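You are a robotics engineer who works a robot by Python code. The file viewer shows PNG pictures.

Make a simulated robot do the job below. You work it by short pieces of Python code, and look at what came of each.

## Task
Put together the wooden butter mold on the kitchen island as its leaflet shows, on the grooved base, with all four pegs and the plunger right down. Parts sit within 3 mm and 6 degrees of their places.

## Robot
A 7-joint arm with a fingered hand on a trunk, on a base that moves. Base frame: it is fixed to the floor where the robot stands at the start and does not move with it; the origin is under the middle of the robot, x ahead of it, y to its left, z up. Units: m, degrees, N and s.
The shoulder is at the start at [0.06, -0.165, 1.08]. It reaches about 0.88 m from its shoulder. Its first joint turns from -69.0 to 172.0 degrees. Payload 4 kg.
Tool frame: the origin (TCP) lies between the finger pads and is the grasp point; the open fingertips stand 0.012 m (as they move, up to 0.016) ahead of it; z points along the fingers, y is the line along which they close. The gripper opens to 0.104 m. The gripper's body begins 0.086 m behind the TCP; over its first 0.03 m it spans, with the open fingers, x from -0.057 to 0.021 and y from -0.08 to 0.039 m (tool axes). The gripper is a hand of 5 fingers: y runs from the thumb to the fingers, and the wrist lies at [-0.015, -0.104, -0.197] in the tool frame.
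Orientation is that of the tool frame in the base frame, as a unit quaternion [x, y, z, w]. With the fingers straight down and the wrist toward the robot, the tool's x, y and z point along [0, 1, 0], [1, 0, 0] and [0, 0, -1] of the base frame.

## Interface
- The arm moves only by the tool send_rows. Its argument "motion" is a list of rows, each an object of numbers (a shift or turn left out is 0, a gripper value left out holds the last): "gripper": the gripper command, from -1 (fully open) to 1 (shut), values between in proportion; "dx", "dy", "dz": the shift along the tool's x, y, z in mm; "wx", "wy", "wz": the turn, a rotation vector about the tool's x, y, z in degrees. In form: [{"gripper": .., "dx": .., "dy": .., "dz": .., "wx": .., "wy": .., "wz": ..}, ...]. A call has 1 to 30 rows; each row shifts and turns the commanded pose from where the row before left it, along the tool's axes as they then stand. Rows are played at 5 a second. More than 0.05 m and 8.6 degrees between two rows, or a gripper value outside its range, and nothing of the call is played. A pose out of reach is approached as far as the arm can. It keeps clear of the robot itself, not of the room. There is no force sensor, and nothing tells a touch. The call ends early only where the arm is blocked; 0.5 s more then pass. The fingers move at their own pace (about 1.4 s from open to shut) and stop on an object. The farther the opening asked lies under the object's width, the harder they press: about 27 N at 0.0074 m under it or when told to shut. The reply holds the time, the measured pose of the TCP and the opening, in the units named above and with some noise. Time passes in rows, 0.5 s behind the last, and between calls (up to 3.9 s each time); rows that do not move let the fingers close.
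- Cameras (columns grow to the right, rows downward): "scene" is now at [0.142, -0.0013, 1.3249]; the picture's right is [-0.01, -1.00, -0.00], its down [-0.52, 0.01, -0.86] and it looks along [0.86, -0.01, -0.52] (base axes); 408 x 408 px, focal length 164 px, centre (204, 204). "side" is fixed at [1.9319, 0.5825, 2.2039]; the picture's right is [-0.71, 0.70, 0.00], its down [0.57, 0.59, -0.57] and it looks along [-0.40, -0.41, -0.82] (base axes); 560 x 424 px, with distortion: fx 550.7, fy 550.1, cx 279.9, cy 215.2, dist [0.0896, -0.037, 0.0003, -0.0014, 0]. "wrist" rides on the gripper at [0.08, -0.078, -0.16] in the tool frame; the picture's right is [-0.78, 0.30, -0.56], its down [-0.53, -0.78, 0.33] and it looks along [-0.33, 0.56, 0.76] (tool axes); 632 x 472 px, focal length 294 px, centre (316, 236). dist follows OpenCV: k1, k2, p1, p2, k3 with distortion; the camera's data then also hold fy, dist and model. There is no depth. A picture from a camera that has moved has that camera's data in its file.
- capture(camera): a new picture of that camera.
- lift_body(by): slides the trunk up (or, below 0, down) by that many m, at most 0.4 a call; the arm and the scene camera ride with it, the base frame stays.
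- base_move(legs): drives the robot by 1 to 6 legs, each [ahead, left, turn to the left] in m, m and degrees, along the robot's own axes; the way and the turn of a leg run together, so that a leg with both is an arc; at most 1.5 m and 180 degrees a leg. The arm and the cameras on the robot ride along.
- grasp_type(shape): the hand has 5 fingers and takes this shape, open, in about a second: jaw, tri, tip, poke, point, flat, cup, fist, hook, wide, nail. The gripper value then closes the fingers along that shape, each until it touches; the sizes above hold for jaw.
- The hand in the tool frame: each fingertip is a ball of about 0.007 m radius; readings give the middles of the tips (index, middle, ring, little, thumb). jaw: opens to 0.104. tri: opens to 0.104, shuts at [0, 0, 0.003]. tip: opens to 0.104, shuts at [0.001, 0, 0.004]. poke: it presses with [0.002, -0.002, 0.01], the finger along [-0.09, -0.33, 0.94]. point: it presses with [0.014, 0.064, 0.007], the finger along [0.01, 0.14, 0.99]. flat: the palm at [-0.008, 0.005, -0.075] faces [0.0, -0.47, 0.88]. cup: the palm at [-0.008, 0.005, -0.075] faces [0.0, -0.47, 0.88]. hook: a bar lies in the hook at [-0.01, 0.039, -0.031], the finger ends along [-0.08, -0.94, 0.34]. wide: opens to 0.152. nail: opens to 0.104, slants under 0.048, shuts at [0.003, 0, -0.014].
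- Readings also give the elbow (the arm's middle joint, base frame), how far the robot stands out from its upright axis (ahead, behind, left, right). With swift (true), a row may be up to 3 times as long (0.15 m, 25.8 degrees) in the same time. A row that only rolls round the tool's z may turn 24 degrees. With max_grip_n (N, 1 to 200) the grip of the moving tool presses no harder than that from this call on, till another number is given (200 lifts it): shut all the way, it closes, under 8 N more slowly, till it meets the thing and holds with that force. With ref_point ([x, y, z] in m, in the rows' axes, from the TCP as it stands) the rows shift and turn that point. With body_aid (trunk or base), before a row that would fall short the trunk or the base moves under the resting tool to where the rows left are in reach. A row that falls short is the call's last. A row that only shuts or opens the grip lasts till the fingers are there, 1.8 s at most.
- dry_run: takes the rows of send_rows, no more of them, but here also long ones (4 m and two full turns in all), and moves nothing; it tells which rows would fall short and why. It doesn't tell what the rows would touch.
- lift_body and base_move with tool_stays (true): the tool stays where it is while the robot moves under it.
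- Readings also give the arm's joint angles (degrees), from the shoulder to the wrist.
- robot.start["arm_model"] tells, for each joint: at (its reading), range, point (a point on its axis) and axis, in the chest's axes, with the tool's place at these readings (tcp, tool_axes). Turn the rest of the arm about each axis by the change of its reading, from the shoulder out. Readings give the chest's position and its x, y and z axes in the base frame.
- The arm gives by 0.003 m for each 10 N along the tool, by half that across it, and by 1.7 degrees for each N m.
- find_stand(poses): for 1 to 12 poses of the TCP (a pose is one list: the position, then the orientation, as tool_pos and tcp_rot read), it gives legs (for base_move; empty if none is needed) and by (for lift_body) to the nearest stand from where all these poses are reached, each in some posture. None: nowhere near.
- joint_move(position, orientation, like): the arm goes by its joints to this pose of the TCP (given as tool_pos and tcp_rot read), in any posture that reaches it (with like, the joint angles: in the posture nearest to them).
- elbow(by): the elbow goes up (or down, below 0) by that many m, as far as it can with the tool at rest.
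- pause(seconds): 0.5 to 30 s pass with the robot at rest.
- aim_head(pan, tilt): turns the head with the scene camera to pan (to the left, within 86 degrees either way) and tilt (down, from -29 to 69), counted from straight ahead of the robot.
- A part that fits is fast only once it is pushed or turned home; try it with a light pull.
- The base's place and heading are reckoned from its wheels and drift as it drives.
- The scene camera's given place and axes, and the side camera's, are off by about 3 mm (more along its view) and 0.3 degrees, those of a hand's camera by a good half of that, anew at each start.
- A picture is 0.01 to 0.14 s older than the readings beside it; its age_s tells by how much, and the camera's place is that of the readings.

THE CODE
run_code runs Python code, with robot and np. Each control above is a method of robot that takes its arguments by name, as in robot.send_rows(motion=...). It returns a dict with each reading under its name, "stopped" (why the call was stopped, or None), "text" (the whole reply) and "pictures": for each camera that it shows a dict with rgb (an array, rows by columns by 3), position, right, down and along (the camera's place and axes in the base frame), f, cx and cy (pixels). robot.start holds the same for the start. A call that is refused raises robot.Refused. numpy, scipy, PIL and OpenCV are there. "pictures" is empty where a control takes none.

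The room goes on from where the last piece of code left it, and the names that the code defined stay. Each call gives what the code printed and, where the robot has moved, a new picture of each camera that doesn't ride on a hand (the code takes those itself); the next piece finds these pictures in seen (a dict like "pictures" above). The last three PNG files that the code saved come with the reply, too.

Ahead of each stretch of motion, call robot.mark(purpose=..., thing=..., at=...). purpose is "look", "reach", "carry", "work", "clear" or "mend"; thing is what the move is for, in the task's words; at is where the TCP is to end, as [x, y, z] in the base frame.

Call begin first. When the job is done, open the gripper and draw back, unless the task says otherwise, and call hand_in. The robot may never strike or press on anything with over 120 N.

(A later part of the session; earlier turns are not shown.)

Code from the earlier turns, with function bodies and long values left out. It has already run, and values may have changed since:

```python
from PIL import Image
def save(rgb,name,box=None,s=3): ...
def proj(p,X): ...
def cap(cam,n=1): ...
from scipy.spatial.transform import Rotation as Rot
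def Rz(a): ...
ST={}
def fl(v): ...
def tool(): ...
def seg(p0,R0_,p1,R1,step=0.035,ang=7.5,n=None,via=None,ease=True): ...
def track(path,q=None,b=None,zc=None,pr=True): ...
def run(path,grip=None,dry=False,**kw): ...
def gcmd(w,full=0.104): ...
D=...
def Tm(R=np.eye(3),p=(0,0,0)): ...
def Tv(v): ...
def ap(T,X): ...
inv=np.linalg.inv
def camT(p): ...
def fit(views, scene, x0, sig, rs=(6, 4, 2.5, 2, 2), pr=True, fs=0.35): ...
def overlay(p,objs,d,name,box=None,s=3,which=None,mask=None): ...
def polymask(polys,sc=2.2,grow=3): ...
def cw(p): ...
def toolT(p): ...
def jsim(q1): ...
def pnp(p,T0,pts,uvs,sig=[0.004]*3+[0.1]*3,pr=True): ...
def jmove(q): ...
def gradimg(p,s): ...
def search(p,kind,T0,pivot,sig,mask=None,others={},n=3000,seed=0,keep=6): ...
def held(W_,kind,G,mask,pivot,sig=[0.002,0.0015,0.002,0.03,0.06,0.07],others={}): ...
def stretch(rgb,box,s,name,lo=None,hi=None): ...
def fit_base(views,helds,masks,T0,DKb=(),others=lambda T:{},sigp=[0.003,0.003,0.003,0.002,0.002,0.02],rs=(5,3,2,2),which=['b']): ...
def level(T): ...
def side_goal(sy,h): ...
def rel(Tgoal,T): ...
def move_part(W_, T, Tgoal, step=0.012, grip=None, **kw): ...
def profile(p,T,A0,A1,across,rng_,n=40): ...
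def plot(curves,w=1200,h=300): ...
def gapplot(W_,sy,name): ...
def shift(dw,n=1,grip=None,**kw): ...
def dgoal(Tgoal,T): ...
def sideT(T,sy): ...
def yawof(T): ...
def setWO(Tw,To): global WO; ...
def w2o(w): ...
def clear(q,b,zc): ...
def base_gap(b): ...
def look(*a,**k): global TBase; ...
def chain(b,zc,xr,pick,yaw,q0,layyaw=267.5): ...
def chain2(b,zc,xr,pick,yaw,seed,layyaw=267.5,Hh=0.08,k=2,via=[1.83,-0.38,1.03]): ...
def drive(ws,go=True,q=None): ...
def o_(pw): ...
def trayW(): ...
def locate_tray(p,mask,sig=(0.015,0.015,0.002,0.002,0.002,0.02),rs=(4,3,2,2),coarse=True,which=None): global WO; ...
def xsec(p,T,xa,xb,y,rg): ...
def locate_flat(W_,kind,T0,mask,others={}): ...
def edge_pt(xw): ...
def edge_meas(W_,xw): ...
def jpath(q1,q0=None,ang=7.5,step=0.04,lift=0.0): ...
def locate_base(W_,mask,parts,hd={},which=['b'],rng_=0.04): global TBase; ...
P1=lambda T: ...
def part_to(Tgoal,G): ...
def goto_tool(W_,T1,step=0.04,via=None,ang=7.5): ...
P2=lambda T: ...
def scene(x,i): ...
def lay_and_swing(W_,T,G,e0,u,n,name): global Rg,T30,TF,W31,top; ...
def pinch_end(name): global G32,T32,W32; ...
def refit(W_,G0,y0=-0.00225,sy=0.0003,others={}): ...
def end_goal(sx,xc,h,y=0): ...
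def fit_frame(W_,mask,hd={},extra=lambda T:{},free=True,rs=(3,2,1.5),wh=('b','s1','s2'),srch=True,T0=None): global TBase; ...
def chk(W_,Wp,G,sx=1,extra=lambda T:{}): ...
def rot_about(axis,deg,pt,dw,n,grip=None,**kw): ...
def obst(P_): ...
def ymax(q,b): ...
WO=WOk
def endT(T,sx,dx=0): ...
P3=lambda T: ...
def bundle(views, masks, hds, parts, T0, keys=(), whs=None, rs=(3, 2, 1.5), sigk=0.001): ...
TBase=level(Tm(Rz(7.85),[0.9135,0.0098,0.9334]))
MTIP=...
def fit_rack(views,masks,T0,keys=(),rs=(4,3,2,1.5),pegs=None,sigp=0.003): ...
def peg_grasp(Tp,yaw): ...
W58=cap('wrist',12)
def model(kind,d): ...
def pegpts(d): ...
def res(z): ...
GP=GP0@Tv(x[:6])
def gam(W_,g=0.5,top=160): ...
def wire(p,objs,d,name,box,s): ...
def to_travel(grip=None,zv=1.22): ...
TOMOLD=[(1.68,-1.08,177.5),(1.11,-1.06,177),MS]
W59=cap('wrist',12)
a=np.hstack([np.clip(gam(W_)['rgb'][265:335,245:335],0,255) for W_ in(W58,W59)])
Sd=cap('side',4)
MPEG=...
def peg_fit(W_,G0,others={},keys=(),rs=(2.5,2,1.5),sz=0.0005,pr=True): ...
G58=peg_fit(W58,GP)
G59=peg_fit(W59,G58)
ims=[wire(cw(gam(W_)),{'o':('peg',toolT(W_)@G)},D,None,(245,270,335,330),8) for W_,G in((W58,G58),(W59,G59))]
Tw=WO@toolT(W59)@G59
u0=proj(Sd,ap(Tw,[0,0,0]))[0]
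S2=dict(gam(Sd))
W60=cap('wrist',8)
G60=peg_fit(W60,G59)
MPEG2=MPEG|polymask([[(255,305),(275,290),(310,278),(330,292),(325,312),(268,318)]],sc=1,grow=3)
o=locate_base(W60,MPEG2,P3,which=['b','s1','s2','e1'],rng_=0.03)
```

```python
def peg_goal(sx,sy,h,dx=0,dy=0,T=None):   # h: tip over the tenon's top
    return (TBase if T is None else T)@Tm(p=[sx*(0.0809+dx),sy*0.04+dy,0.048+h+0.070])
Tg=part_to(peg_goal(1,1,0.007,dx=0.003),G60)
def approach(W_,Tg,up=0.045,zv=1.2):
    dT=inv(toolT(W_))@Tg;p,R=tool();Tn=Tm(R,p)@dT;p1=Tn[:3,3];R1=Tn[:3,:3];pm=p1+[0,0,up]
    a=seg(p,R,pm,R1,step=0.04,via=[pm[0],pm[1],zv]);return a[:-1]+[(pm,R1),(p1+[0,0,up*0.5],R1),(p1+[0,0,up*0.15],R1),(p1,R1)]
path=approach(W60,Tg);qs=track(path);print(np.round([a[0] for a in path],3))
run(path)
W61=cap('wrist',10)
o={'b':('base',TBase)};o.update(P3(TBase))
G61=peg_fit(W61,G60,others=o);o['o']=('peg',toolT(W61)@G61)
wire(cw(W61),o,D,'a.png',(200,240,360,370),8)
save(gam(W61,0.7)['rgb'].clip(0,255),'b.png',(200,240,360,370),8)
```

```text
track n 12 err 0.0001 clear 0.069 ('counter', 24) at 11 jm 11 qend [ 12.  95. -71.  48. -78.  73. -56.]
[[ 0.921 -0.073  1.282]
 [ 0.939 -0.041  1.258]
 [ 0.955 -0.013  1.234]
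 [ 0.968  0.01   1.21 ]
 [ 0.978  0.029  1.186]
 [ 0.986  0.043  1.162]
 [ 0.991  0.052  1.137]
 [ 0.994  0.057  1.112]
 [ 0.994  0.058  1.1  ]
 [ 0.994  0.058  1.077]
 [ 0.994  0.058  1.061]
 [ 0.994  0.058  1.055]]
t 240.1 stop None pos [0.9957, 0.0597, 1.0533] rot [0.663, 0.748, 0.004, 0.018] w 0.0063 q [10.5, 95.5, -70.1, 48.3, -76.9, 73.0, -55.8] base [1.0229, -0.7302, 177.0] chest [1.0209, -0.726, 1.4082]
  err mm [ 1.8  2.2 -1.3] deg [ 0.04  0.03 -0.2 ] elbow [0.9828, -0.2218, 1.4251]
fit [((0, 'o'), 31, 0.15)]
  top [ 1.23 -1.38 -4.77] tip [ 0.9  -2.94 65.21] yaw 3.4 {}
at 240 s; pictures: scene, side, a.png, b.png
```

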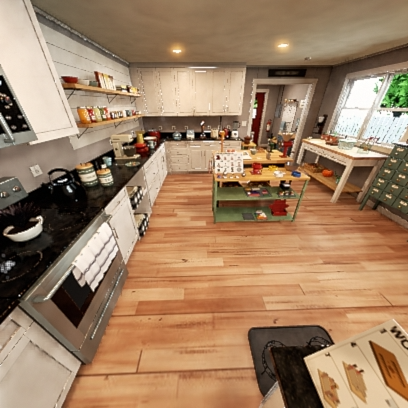

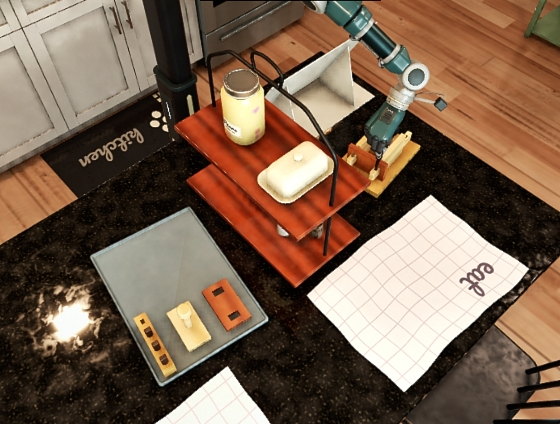

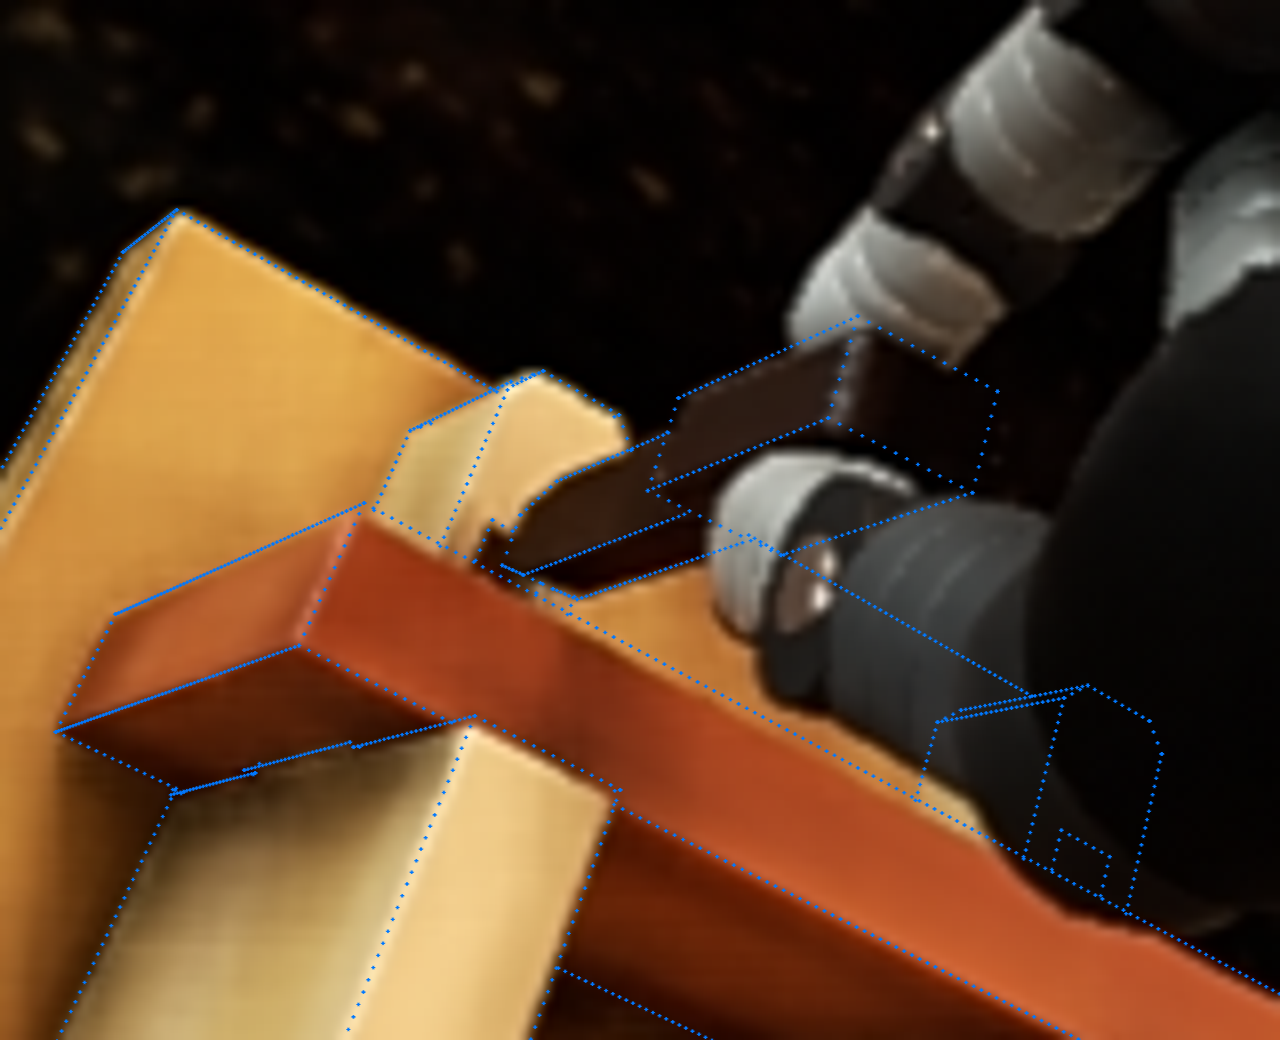

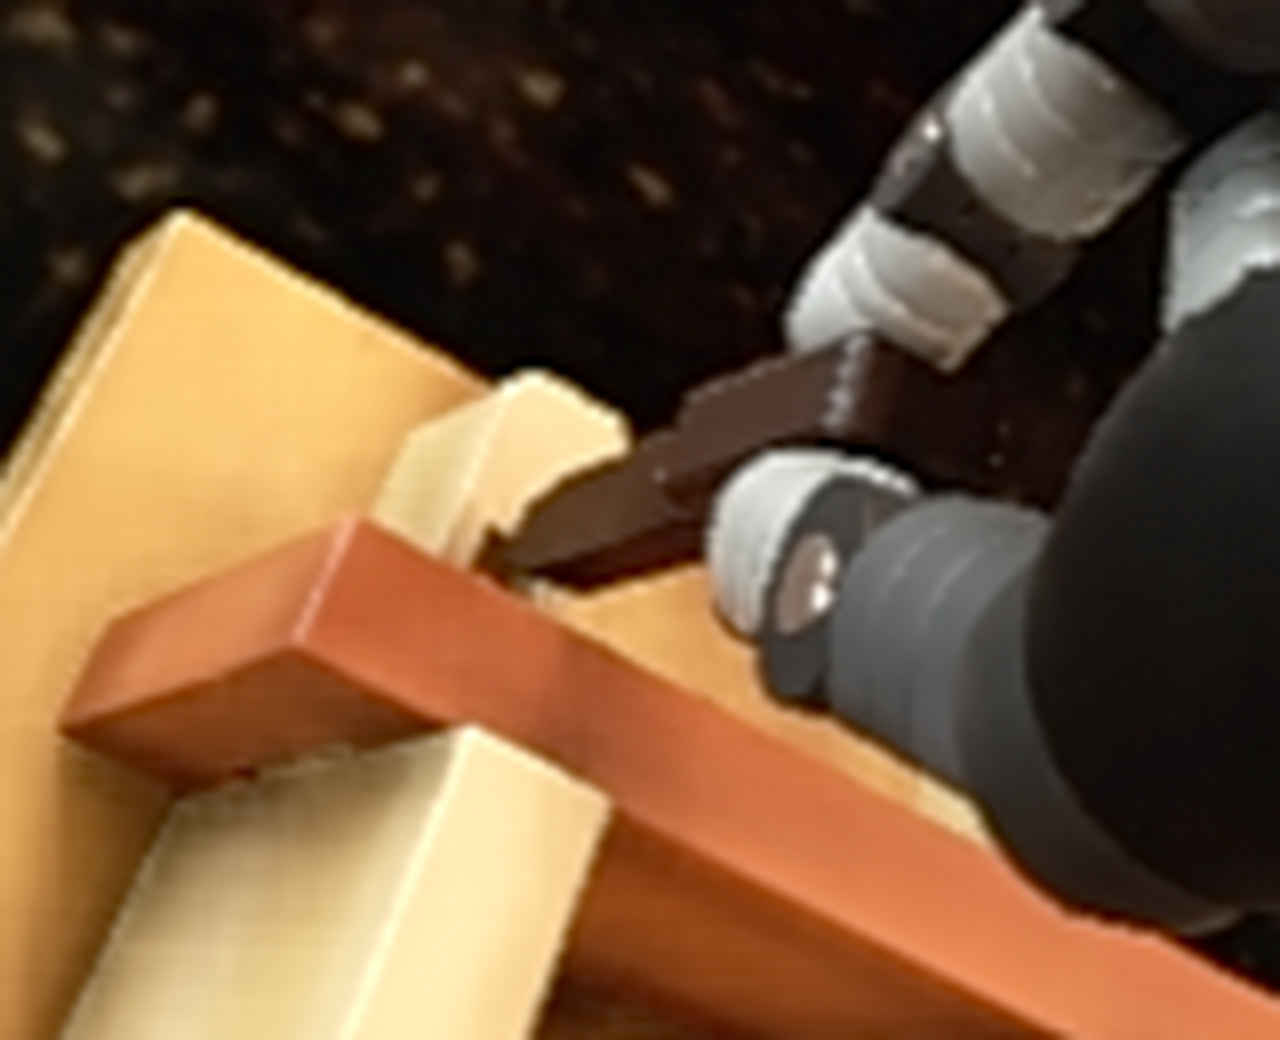

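```python
MPEGH=MPEG|polymask([[(740,640),(760,700),(980,830),(1070,920),(1280,940),(1280,500),(900,490)]],sc=8,grow=1)*False
MPEGH=MPEG|np.roll(np.roll(polymask([[(700,500),(715,620),(760,700),(980,840),(1070,925),(1280,950),(1280,250),(1000,380),(900,480),(800,440)]],sc=8,grow=1),240,0),200,1)
def mold_fit(W_,hd,parts=('e1',),mask=None,T0=None,rs=(3,2,1.5),keys=()):
    x,scn=bundle([W_],[MPEGH if mask is None else mask],[hd],[parts],level(TBase) if T0 is None else T0,rs=rs,keys=keys)
    p,o,d,wh,m=scn(x,0);dC=camT(cw(W_))@inv(camT(p))
    return {k:(v[0],v[1] if k in hd else dC@v[1]) for k,v in o.items()}
def hole_frame(o,sx,sy):
    Ts=o['s1' if sy>0 else 's2'][1]@Tm(Rz(180))
    return Ts@Tm(p=[sx*(D['L']/2+(D['h0']+D['h1'])/2),0,D['t1']])
def peg_rel(W_,G,o,sx,sy):
    E=inv(hole_frame(o,sx,sy))@toolT(W_)@G;L=D['gh']+D['sl']
    print('  tip vs hole',np.round(ap(E,[0,0,-L])*1000,2),'head foot',np.round(ap(E,[0,0,-D['gh']])*1000,2),'deg',np.round(np.degrees(Rot.from_matrix(E[:3,:3]).as_rotvec()),2));return E
o=mold_fit(W61,{'o':('peg',toolT(W61)@G61)})
E=peg_rel(W61,G61,o,1,1)
wire(cw(gam(W61,0.7)),o,D,'a.png',(240,275,330,335),15)
save(gam(W61,0.7)['rgb'].clip(0,255),'b.png',(240,275,330,335),15)
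```

```text
fit [((0, 'b'), 279, 0.14), ((0, 's1'), 139, 0.08), ((0, 's2'), 61, 0.1), ((0, 'e1'), 68, 0.46)]
base [916.5   9.8 932. ] [-0.02 -0.02  7.46]
{}
parts dx,dy,yaw [[-0.58, 0.21, -0.02], [-1.28, 0.51, 0.4], [-0.29, 0.09, -0.04], [0.0, -0.0, 0.0]]
cams [[0.07, -0.01, 0.01, -0.03, -0.55, 0.02]]
  tip vs hole [2.93 0.55 7.63] head foot [ 2.73  1.34 47.62] deg [-1.13 -0.26  2.81]
at 240 s; pictures: a.png, b.png
```

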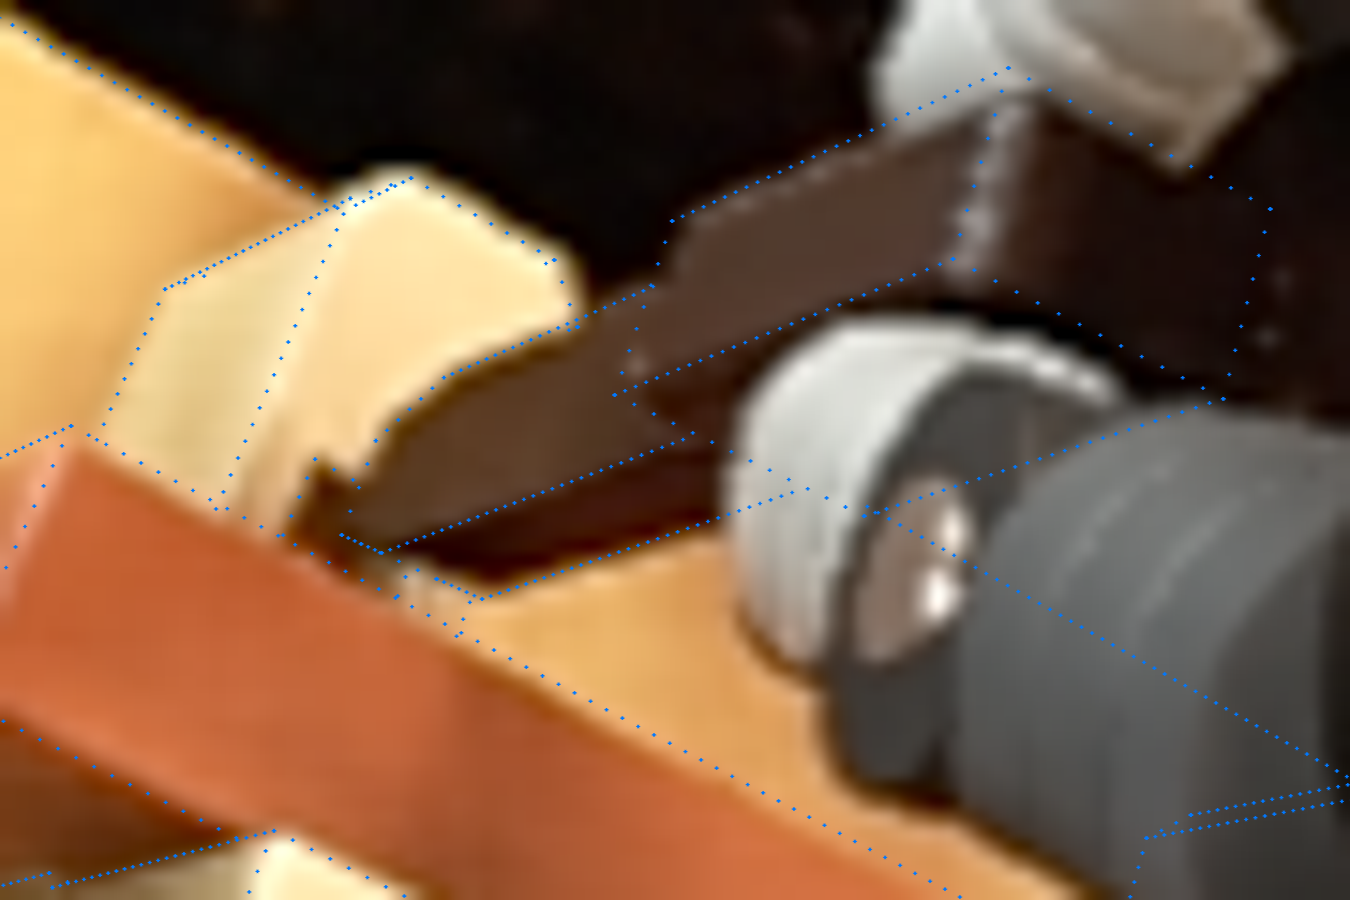

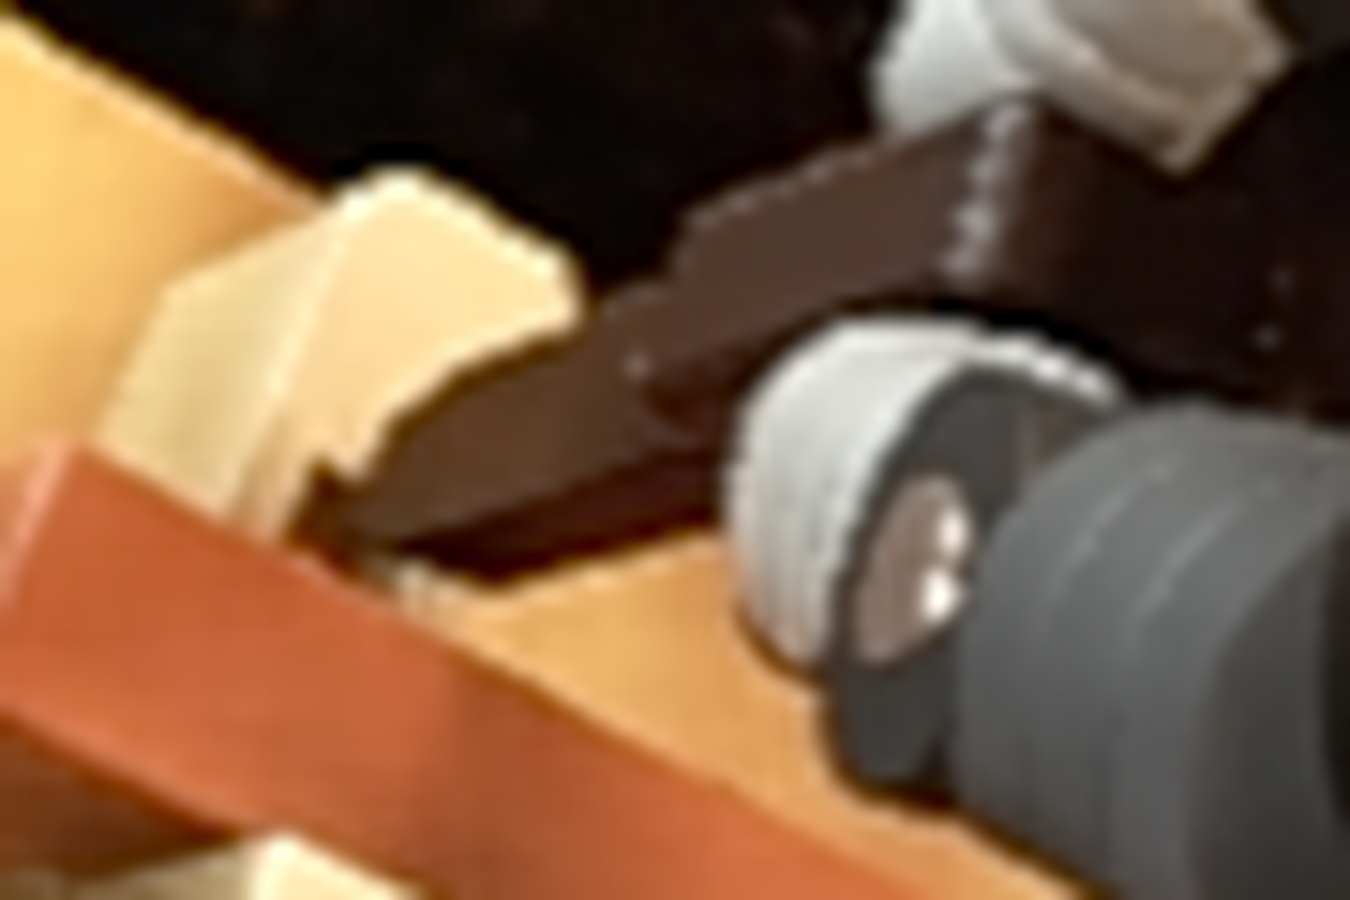

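```python
def peg_move(W_,G,o,sx,sy,tip,rot=1.0,n=None,step=0.004,**kw):
    H=hole_frame(o,sx,sy);T=toolT(W_)@G;E=inv(H)@T;L=D['gh']+D['sl']
    rv=Rot.from_matrix(E[:3,:3]).as_rotvec()*(1-np.array(rot));Rg=Rot.from_rotvec(rv).as_matrix()
    return move_part(W_,T,H@Tm(Rg,np.array(tip)+Rg[:,2]*L),step=step,**kw)
peg_move(W61,G61,o,1,1,[0.0002,0.0002,0.0018],rot=[0.6,1,1])
def peg_look(G,sx,sy,parts=('e1',),extra=lambda T:{},n=10,box=(240,275,330,335)):
    global TBase
    W_=cap('wrist',n);oo={'b':('base',TBase)};oo.update(P3(TBase))
    G=peg_fit(W_,G,others=oo);hd={'o':('peg',toolT(W_)@G)};hd.update(extra(TBase))
    o=mold_fit(W_,hd,parts);TBase=level(o['b'][1]);E=peg_rel(W_,G,o,sx,sy)
    wire(cw(gam(W_,0.7)),o,D,'a.png',box,15);save(gam(W_,0.7)['rgb'].clip(0,255),'b.png',box,15);return W_,G,o,E
W62,G62,o,E=peg_look(G61,1,1)
```

```text
t 241.0 stop None pos [0.9922, 0.0567, 1.0488] rot [0.681, 0.732, 0.006, 0.013] w 0.0063 q [10.9, 94.3, -69.3, 46.9, -76.9, 74.4, -53.9] base [1.0229, -0.7302, 177.0] chest [1.0209, -0.7259, 1.4082]
  err mm [-1.2 -1.5  1.3] deg [-0.06 -0.06  0.06] elbow [0.981, -0.2243, 1.4168]
fit [((0, 'o'), 25, 0.18)]
  top [ 1.3  -1.61 -4.84] tip [ 1.01 -3.13 65.14] yaw 3.4 {}
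fit [((0, 'b'), 288, 0.1), ((0, 's1'), 140, 0.06), ((0, 's2'), 41, 0.11), ((0, 'e1'), 59, 0.44)]
base [916.1   9.  932. ] [-0.03 -0.01  7.55]
{}
parts dx,dy,yaw [[-0.37, 0.2, 0.01], [-0.64, 0.99, 0.1], [-0.47, 0.17, -0.41], [-0.0, -0.0, -0.0]]
cams [[0.06, -0.03, 0.01, -0.0, -0.67, 0.05]]
  tip vs hole [-0.74 -0.6   2.04] head foot [-0.68 -0.26 42.04] deg [-0.48  0.08  0.2 ]
at 241 s; pictures: scene, side, a.png, b.png
```

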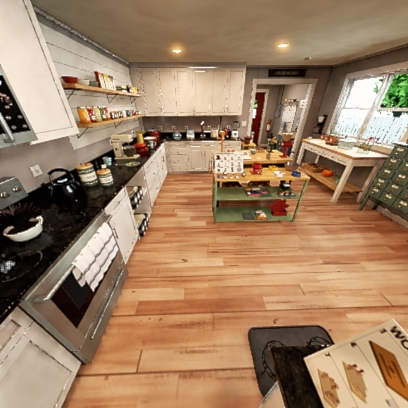

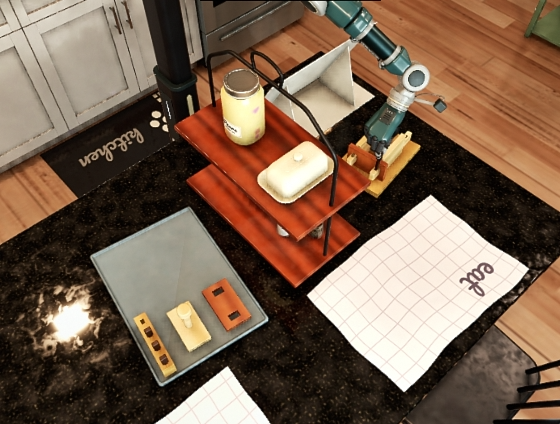

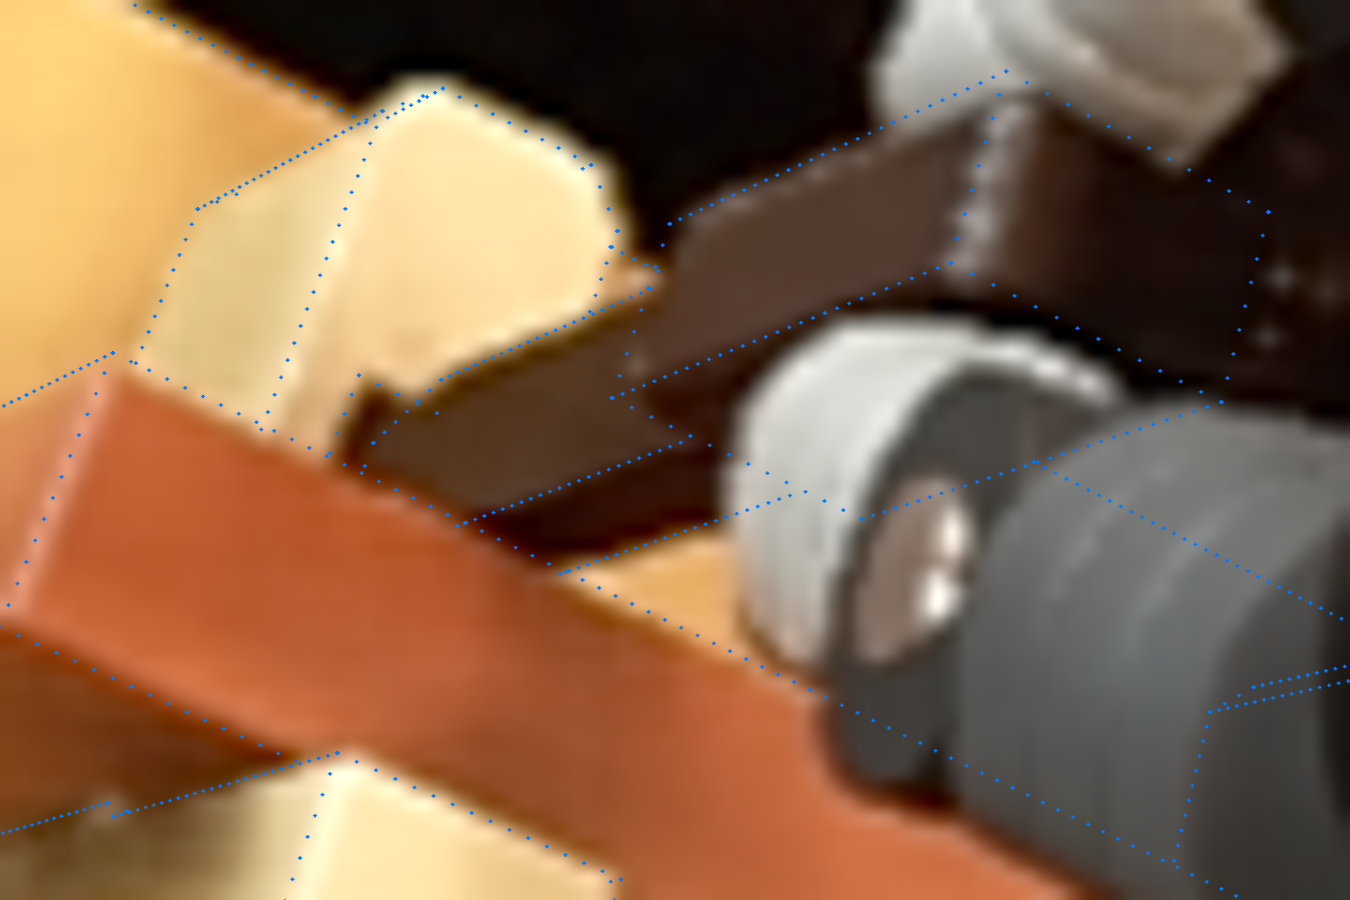

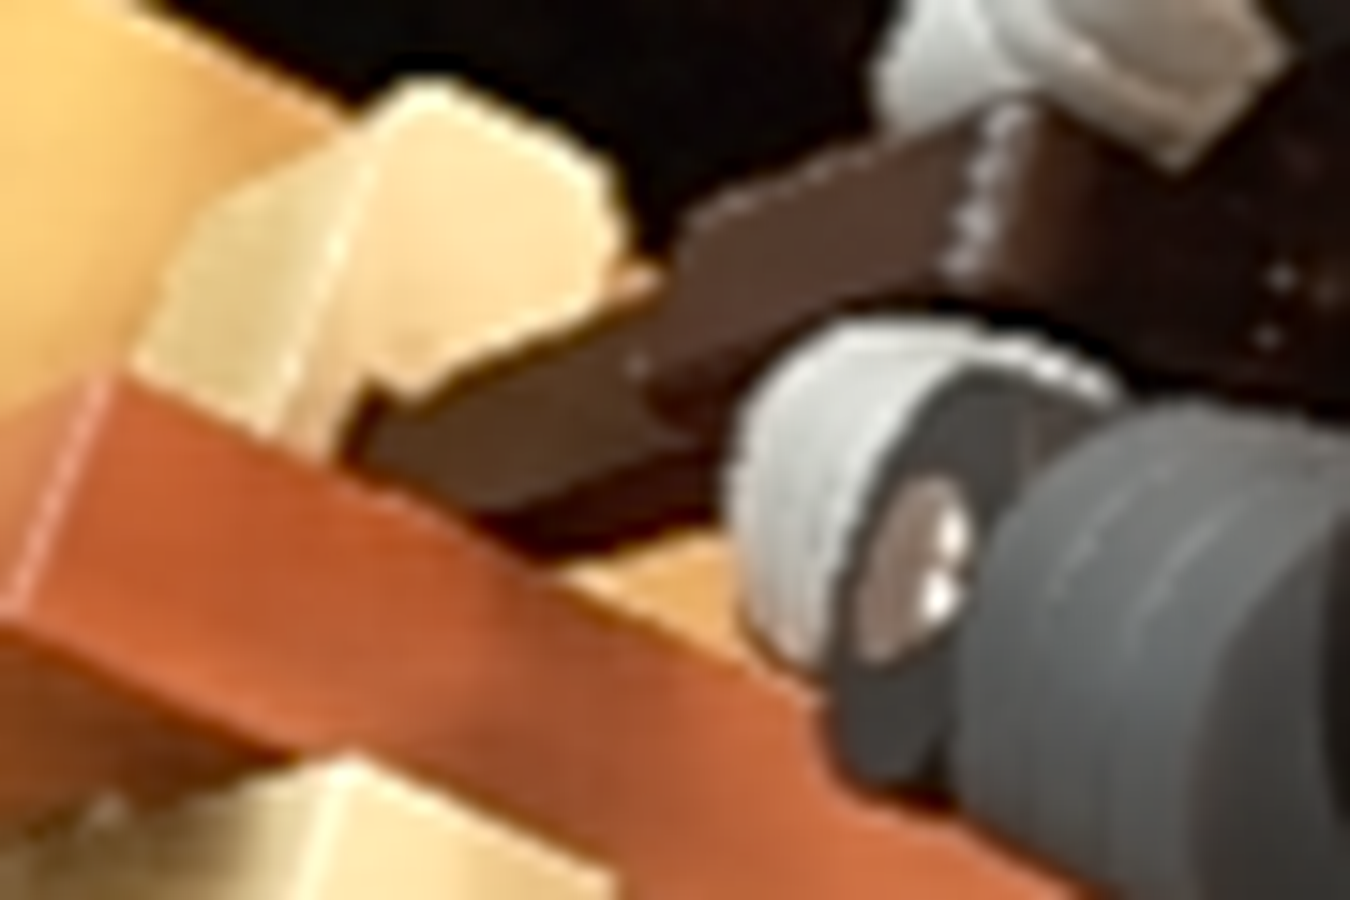

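```python
robot.mark(purpose='work',thing='first peg, into its hole',at=fl(tool()[0]+[0,0,-0.042]))
Lb=Rz(yawof(TBase));p,R=tool();d0=Lb@[0.0006,0.0006,0]
run([(p+d0+[0,0,-0.0005],R),(p+d0+[0,0,-0.0025],R),(p+d0+[0,0,-0.0065],R)])
W63,G63,o,E=peg_look(G62,1,1);print(ST['fingertips'])
```

```text
t 241.9 stop None pos [0.9923, 0.0587, 1.042] rot [0.681, 0.732, 0.005, 0.014] w 0.0063 q [10.8, 93.0, -69.2, 45.3, -77.1, 74.2, -54.4] base [1.0229, -0.7302, 177.0] chest [1.0208, -0.7258, 1.4082]
  err mm [-0.4  1.3 -0.3] deg [-0.16 -0.01 -0.  ] elbow [0.9825, -0.2258, 1.4091]
fit [((0, 'o'), 21, 0.27)]
  top [ 1.28 -1.64 -4.97] tip [-0.42 -1.62 65.01] yaw 3.1 {}
fit [((0, 'b'), 266, 0.09), ((0, 's1'), 170, 0.08), ((0, 's2'), 25, 0.1), ((0, 'e1'), 56, 0.4)]
base [915.5  11.3 931.2] [-0.04 -0.    7.7 ]
{}
parts dx,dy,yaw [[-0.18, -0.63, 0.13], [0.0, -1.02, 0.08], [-0.08, -0.3, -0.19], [-0.0, -0.0, -0.0]]
cams [[0.09, -0.02, 0.01, 0.02, -1.19, 0.08]]
  tip vs hole [ 1.29 -0.45 -4.27] head foot [ 0.7   0.46 35.72] deg [-1.31 -0.84 -0.31]
[[0.001, 0.0093, 0.0039], [-0.0091, -0.0036, -0.0585], [-0.0246, -0.0035, -0.0654], [-0.0365, -0.0052, -0.0702], [0.0003, -0.0111, 0.0035]]
at 242 s; pictures: scene, side, a.png, b.png
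```

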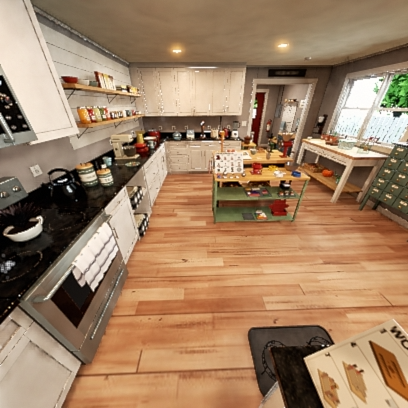

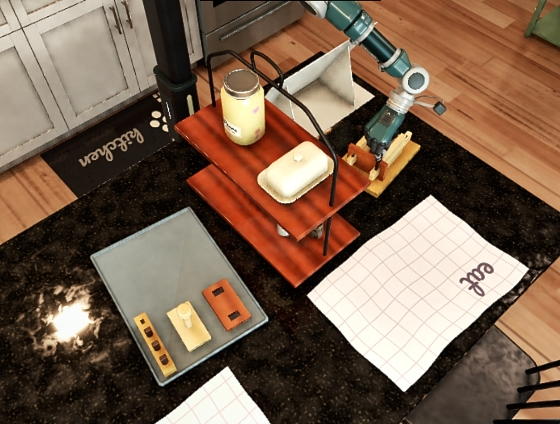

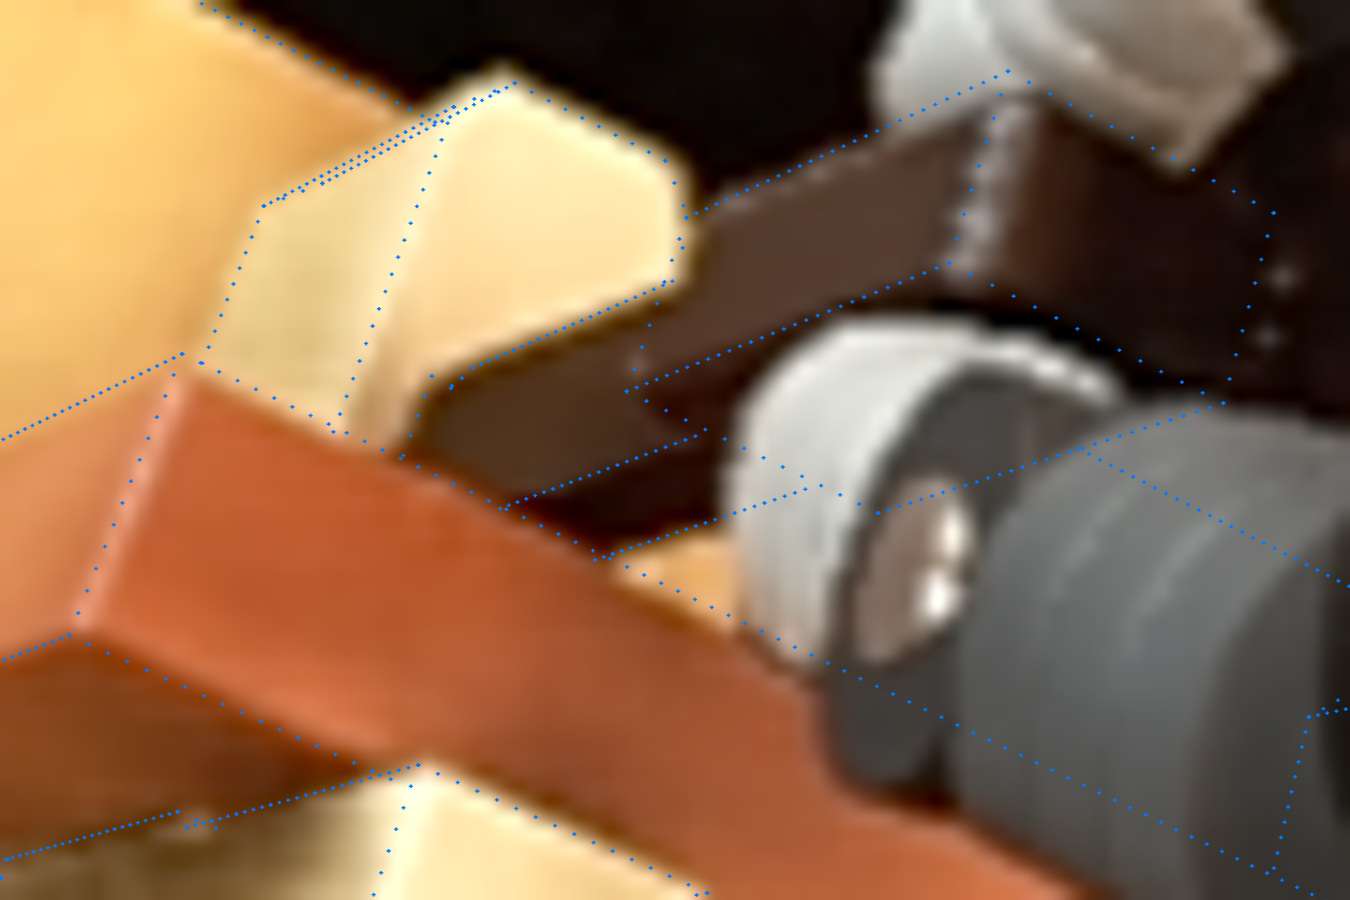

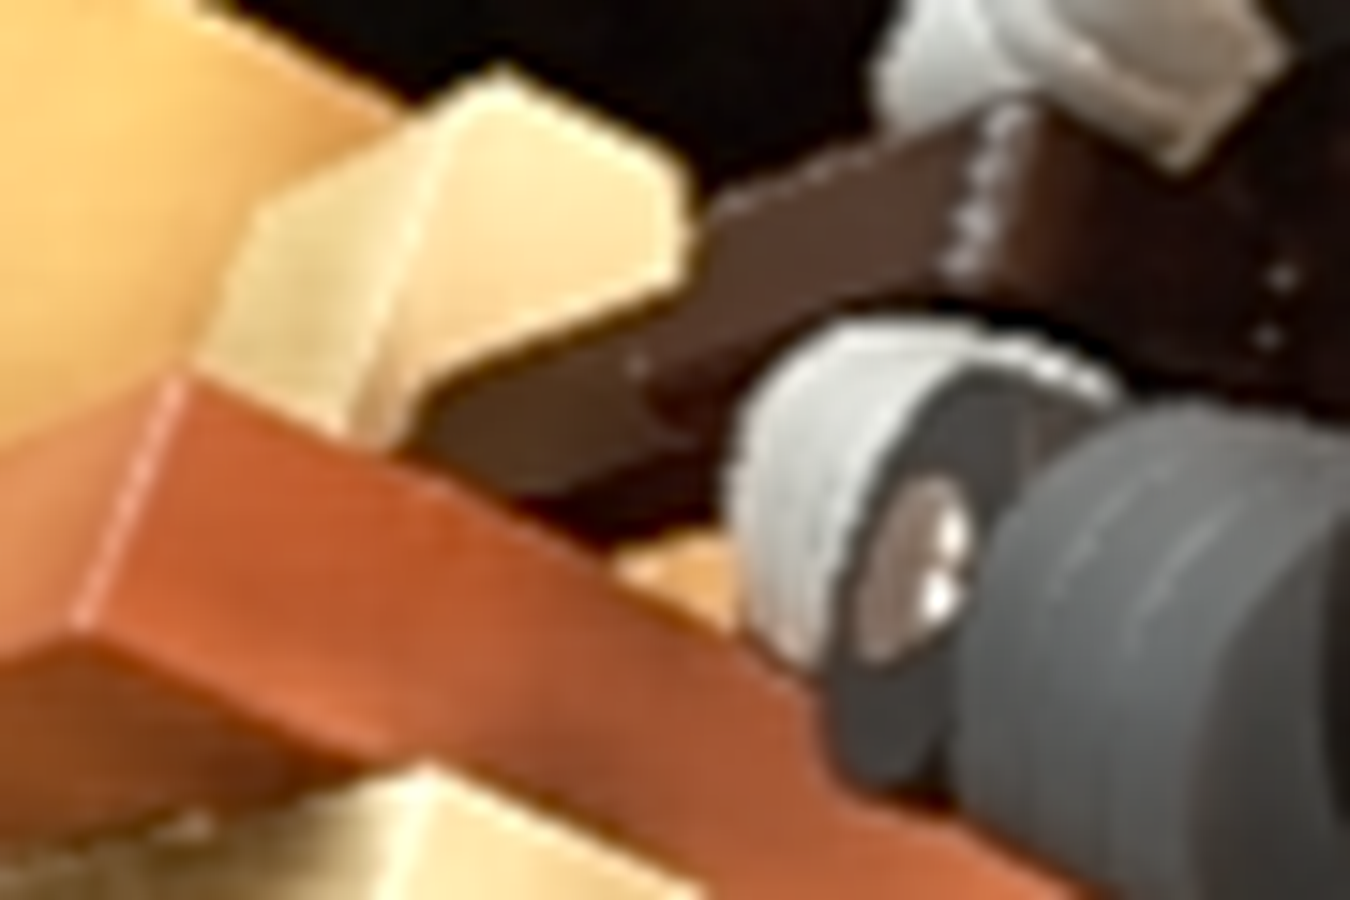

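```python
p,R=tool();d0=Lb@[-0.0002,-0.0006,0]
run([(p+d0*min(1,(i+1)/2)+[0,0,-z],R) for i,z in enumerate((0.004,0.010,0.016,0.021,0.0235))])
W64=cap('wrist',8);print(ST['fingertips'],np.round((inv(TBase)@toolT(W64))[:3,3]*1000,1))
save(gam(W64,0.7)['rgb'].clip(0,255),'b.png',(230,255,350,345),11)
```

```text
t 243.4 stop None pos [0.9929, 0.0569, 1.018] rot [0.681, 0.732, 0.005, 0.014] w 0.0063 q [10.6, 89.4, -68.9, 41.9, -78.0, 73.3, -54.6] base [1.0229, -0.7302, 177.0] chest [1.0208, -0.7259, 1.4082]
  err mm [ 0.7 -1.2 -0.5] deg [0. 0. 0.] elbow [0.9767, -0.223, 1.3873]
[[0.001, 0.0093, 0.0039], [-0.0091, -0.0036, -0.0585], [-0.0246, -0.0035, -0.0654], [-0.0365, -0.0052, -0.0702], [0.0003, -0.0111, 0.0035]] [81.4 39.5 84.9]
at 243 s; pictures: scene, side, b.png
```

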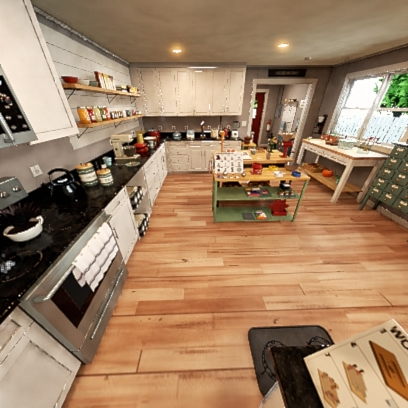

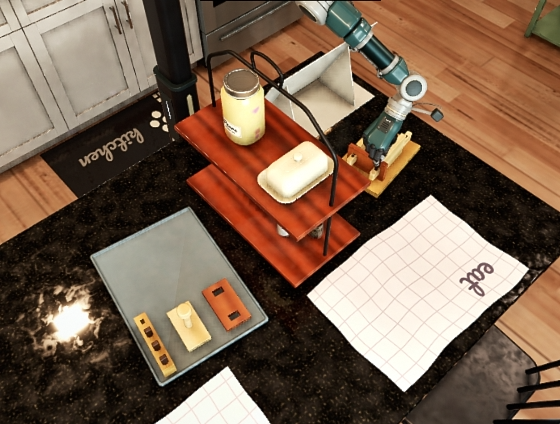

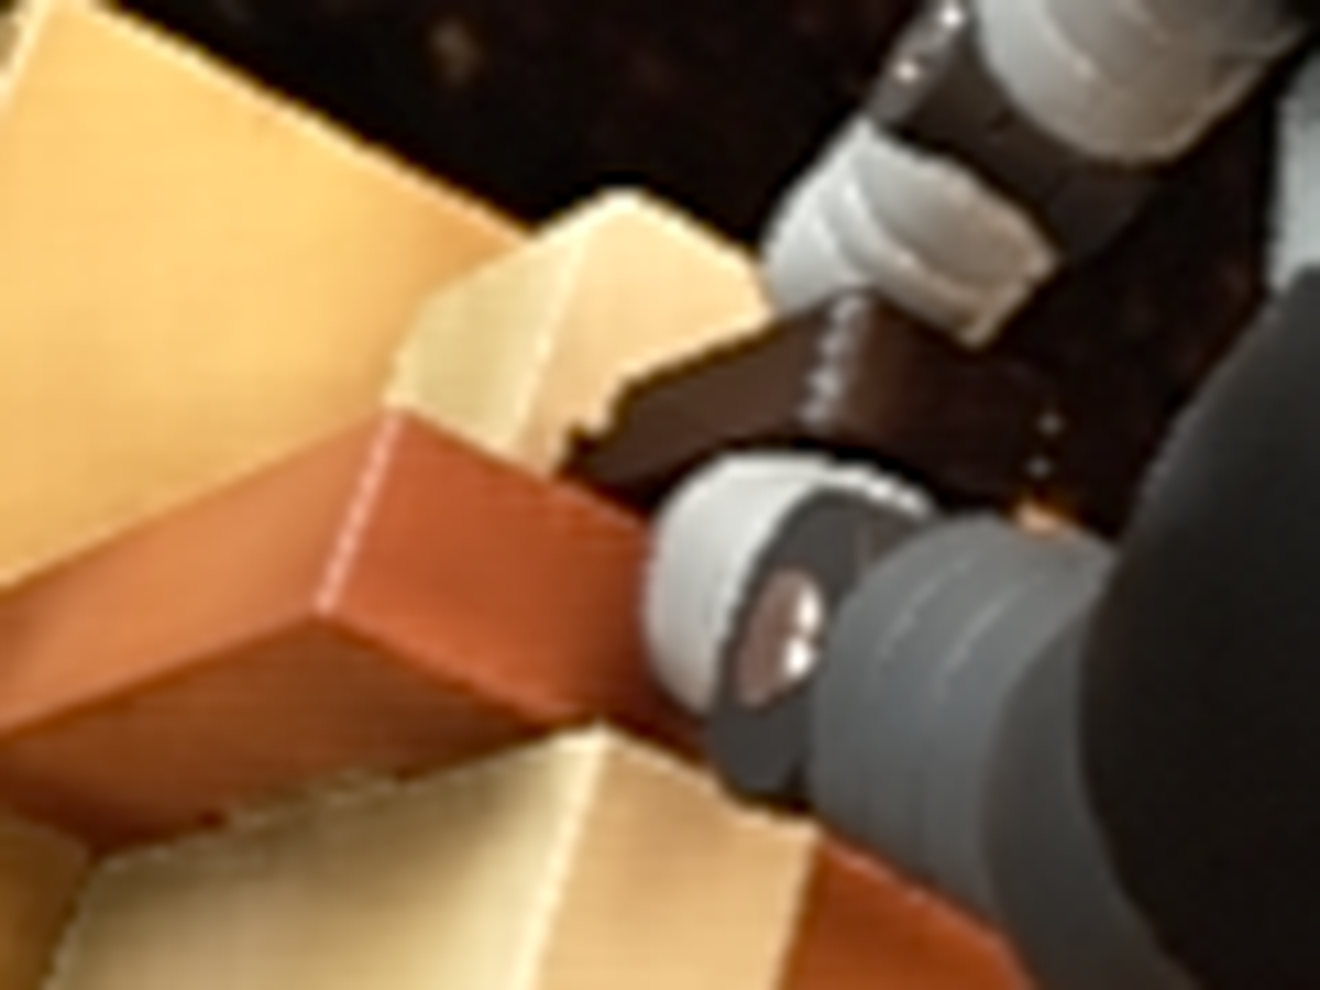

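```python
p,R=tool()
run([(p,R),(p+[0,0,0.001],R),(p+[0,0,0.004],R)],grip=gcmd(0.016))
W65=cap('wrist',8);print(ST['fingertips'],np.round((inv(TBase)@toolT(W65))[:3,3]*1000,1))
o=mold_fit(W65,{})
oo=dict(o);oo['p']=('peg',hole_frame(o,1,1)@Tm(p=[0,0,0.030]))
wire(cw(gam(W65,0.7)),oo,D,'a.png',(230,255,350,345),11)
save(gam(W65,0.7)['rgb'].clip(0,255),'b.png',(230,255,350,345),11)
```

```text
t 245.3 stop None pos [0.9931, 0.0572, 1.0219] rot [0.68, 0.733, 0.005, 0.013] w 0.0145 q [10.6, 90.1, -68.9, 42.7, -77.9, 73.5, -54.4] base [1.0229, -0.7302, 177.0] chest [1.0209, -0.7261, 1.4082]
  err mm [ 0.2  0.3 -0.1] deg [0.08 0.08 0.16] elbow [0.9755, -0.2267, 1.3932]
[[0.0003, 0.0156, 0.0036], [-0.009, -0.0044, -0.0491], [-0.0251, -0.0058, -0.0582], [-0.0368, -0.0073, -0.0628], [0.0002, -0.0168, 0.0031]] [82.  38.8 88.5]
fit [((0, 'b'), 286, 0.12), ((0, 's1'), 132, 0.09), ((0, 'e1'), 51, 0.39)]
base [916.4   9.4 931.2] [-0.03 -0.01  7.67]
{}
parts dx,dy,yaw [[-0.3, -0.18, -0.06], [-0.0, -0.0, 0.0], [-0.22, 0.13, -0.27], [0.0, -0.0, -0.0]]
cams [[0.09, -0.02, -0.0, -0.01, -1.11, 0.04]]
at 245 s; pictures: scene, side, a.png, b.png
```

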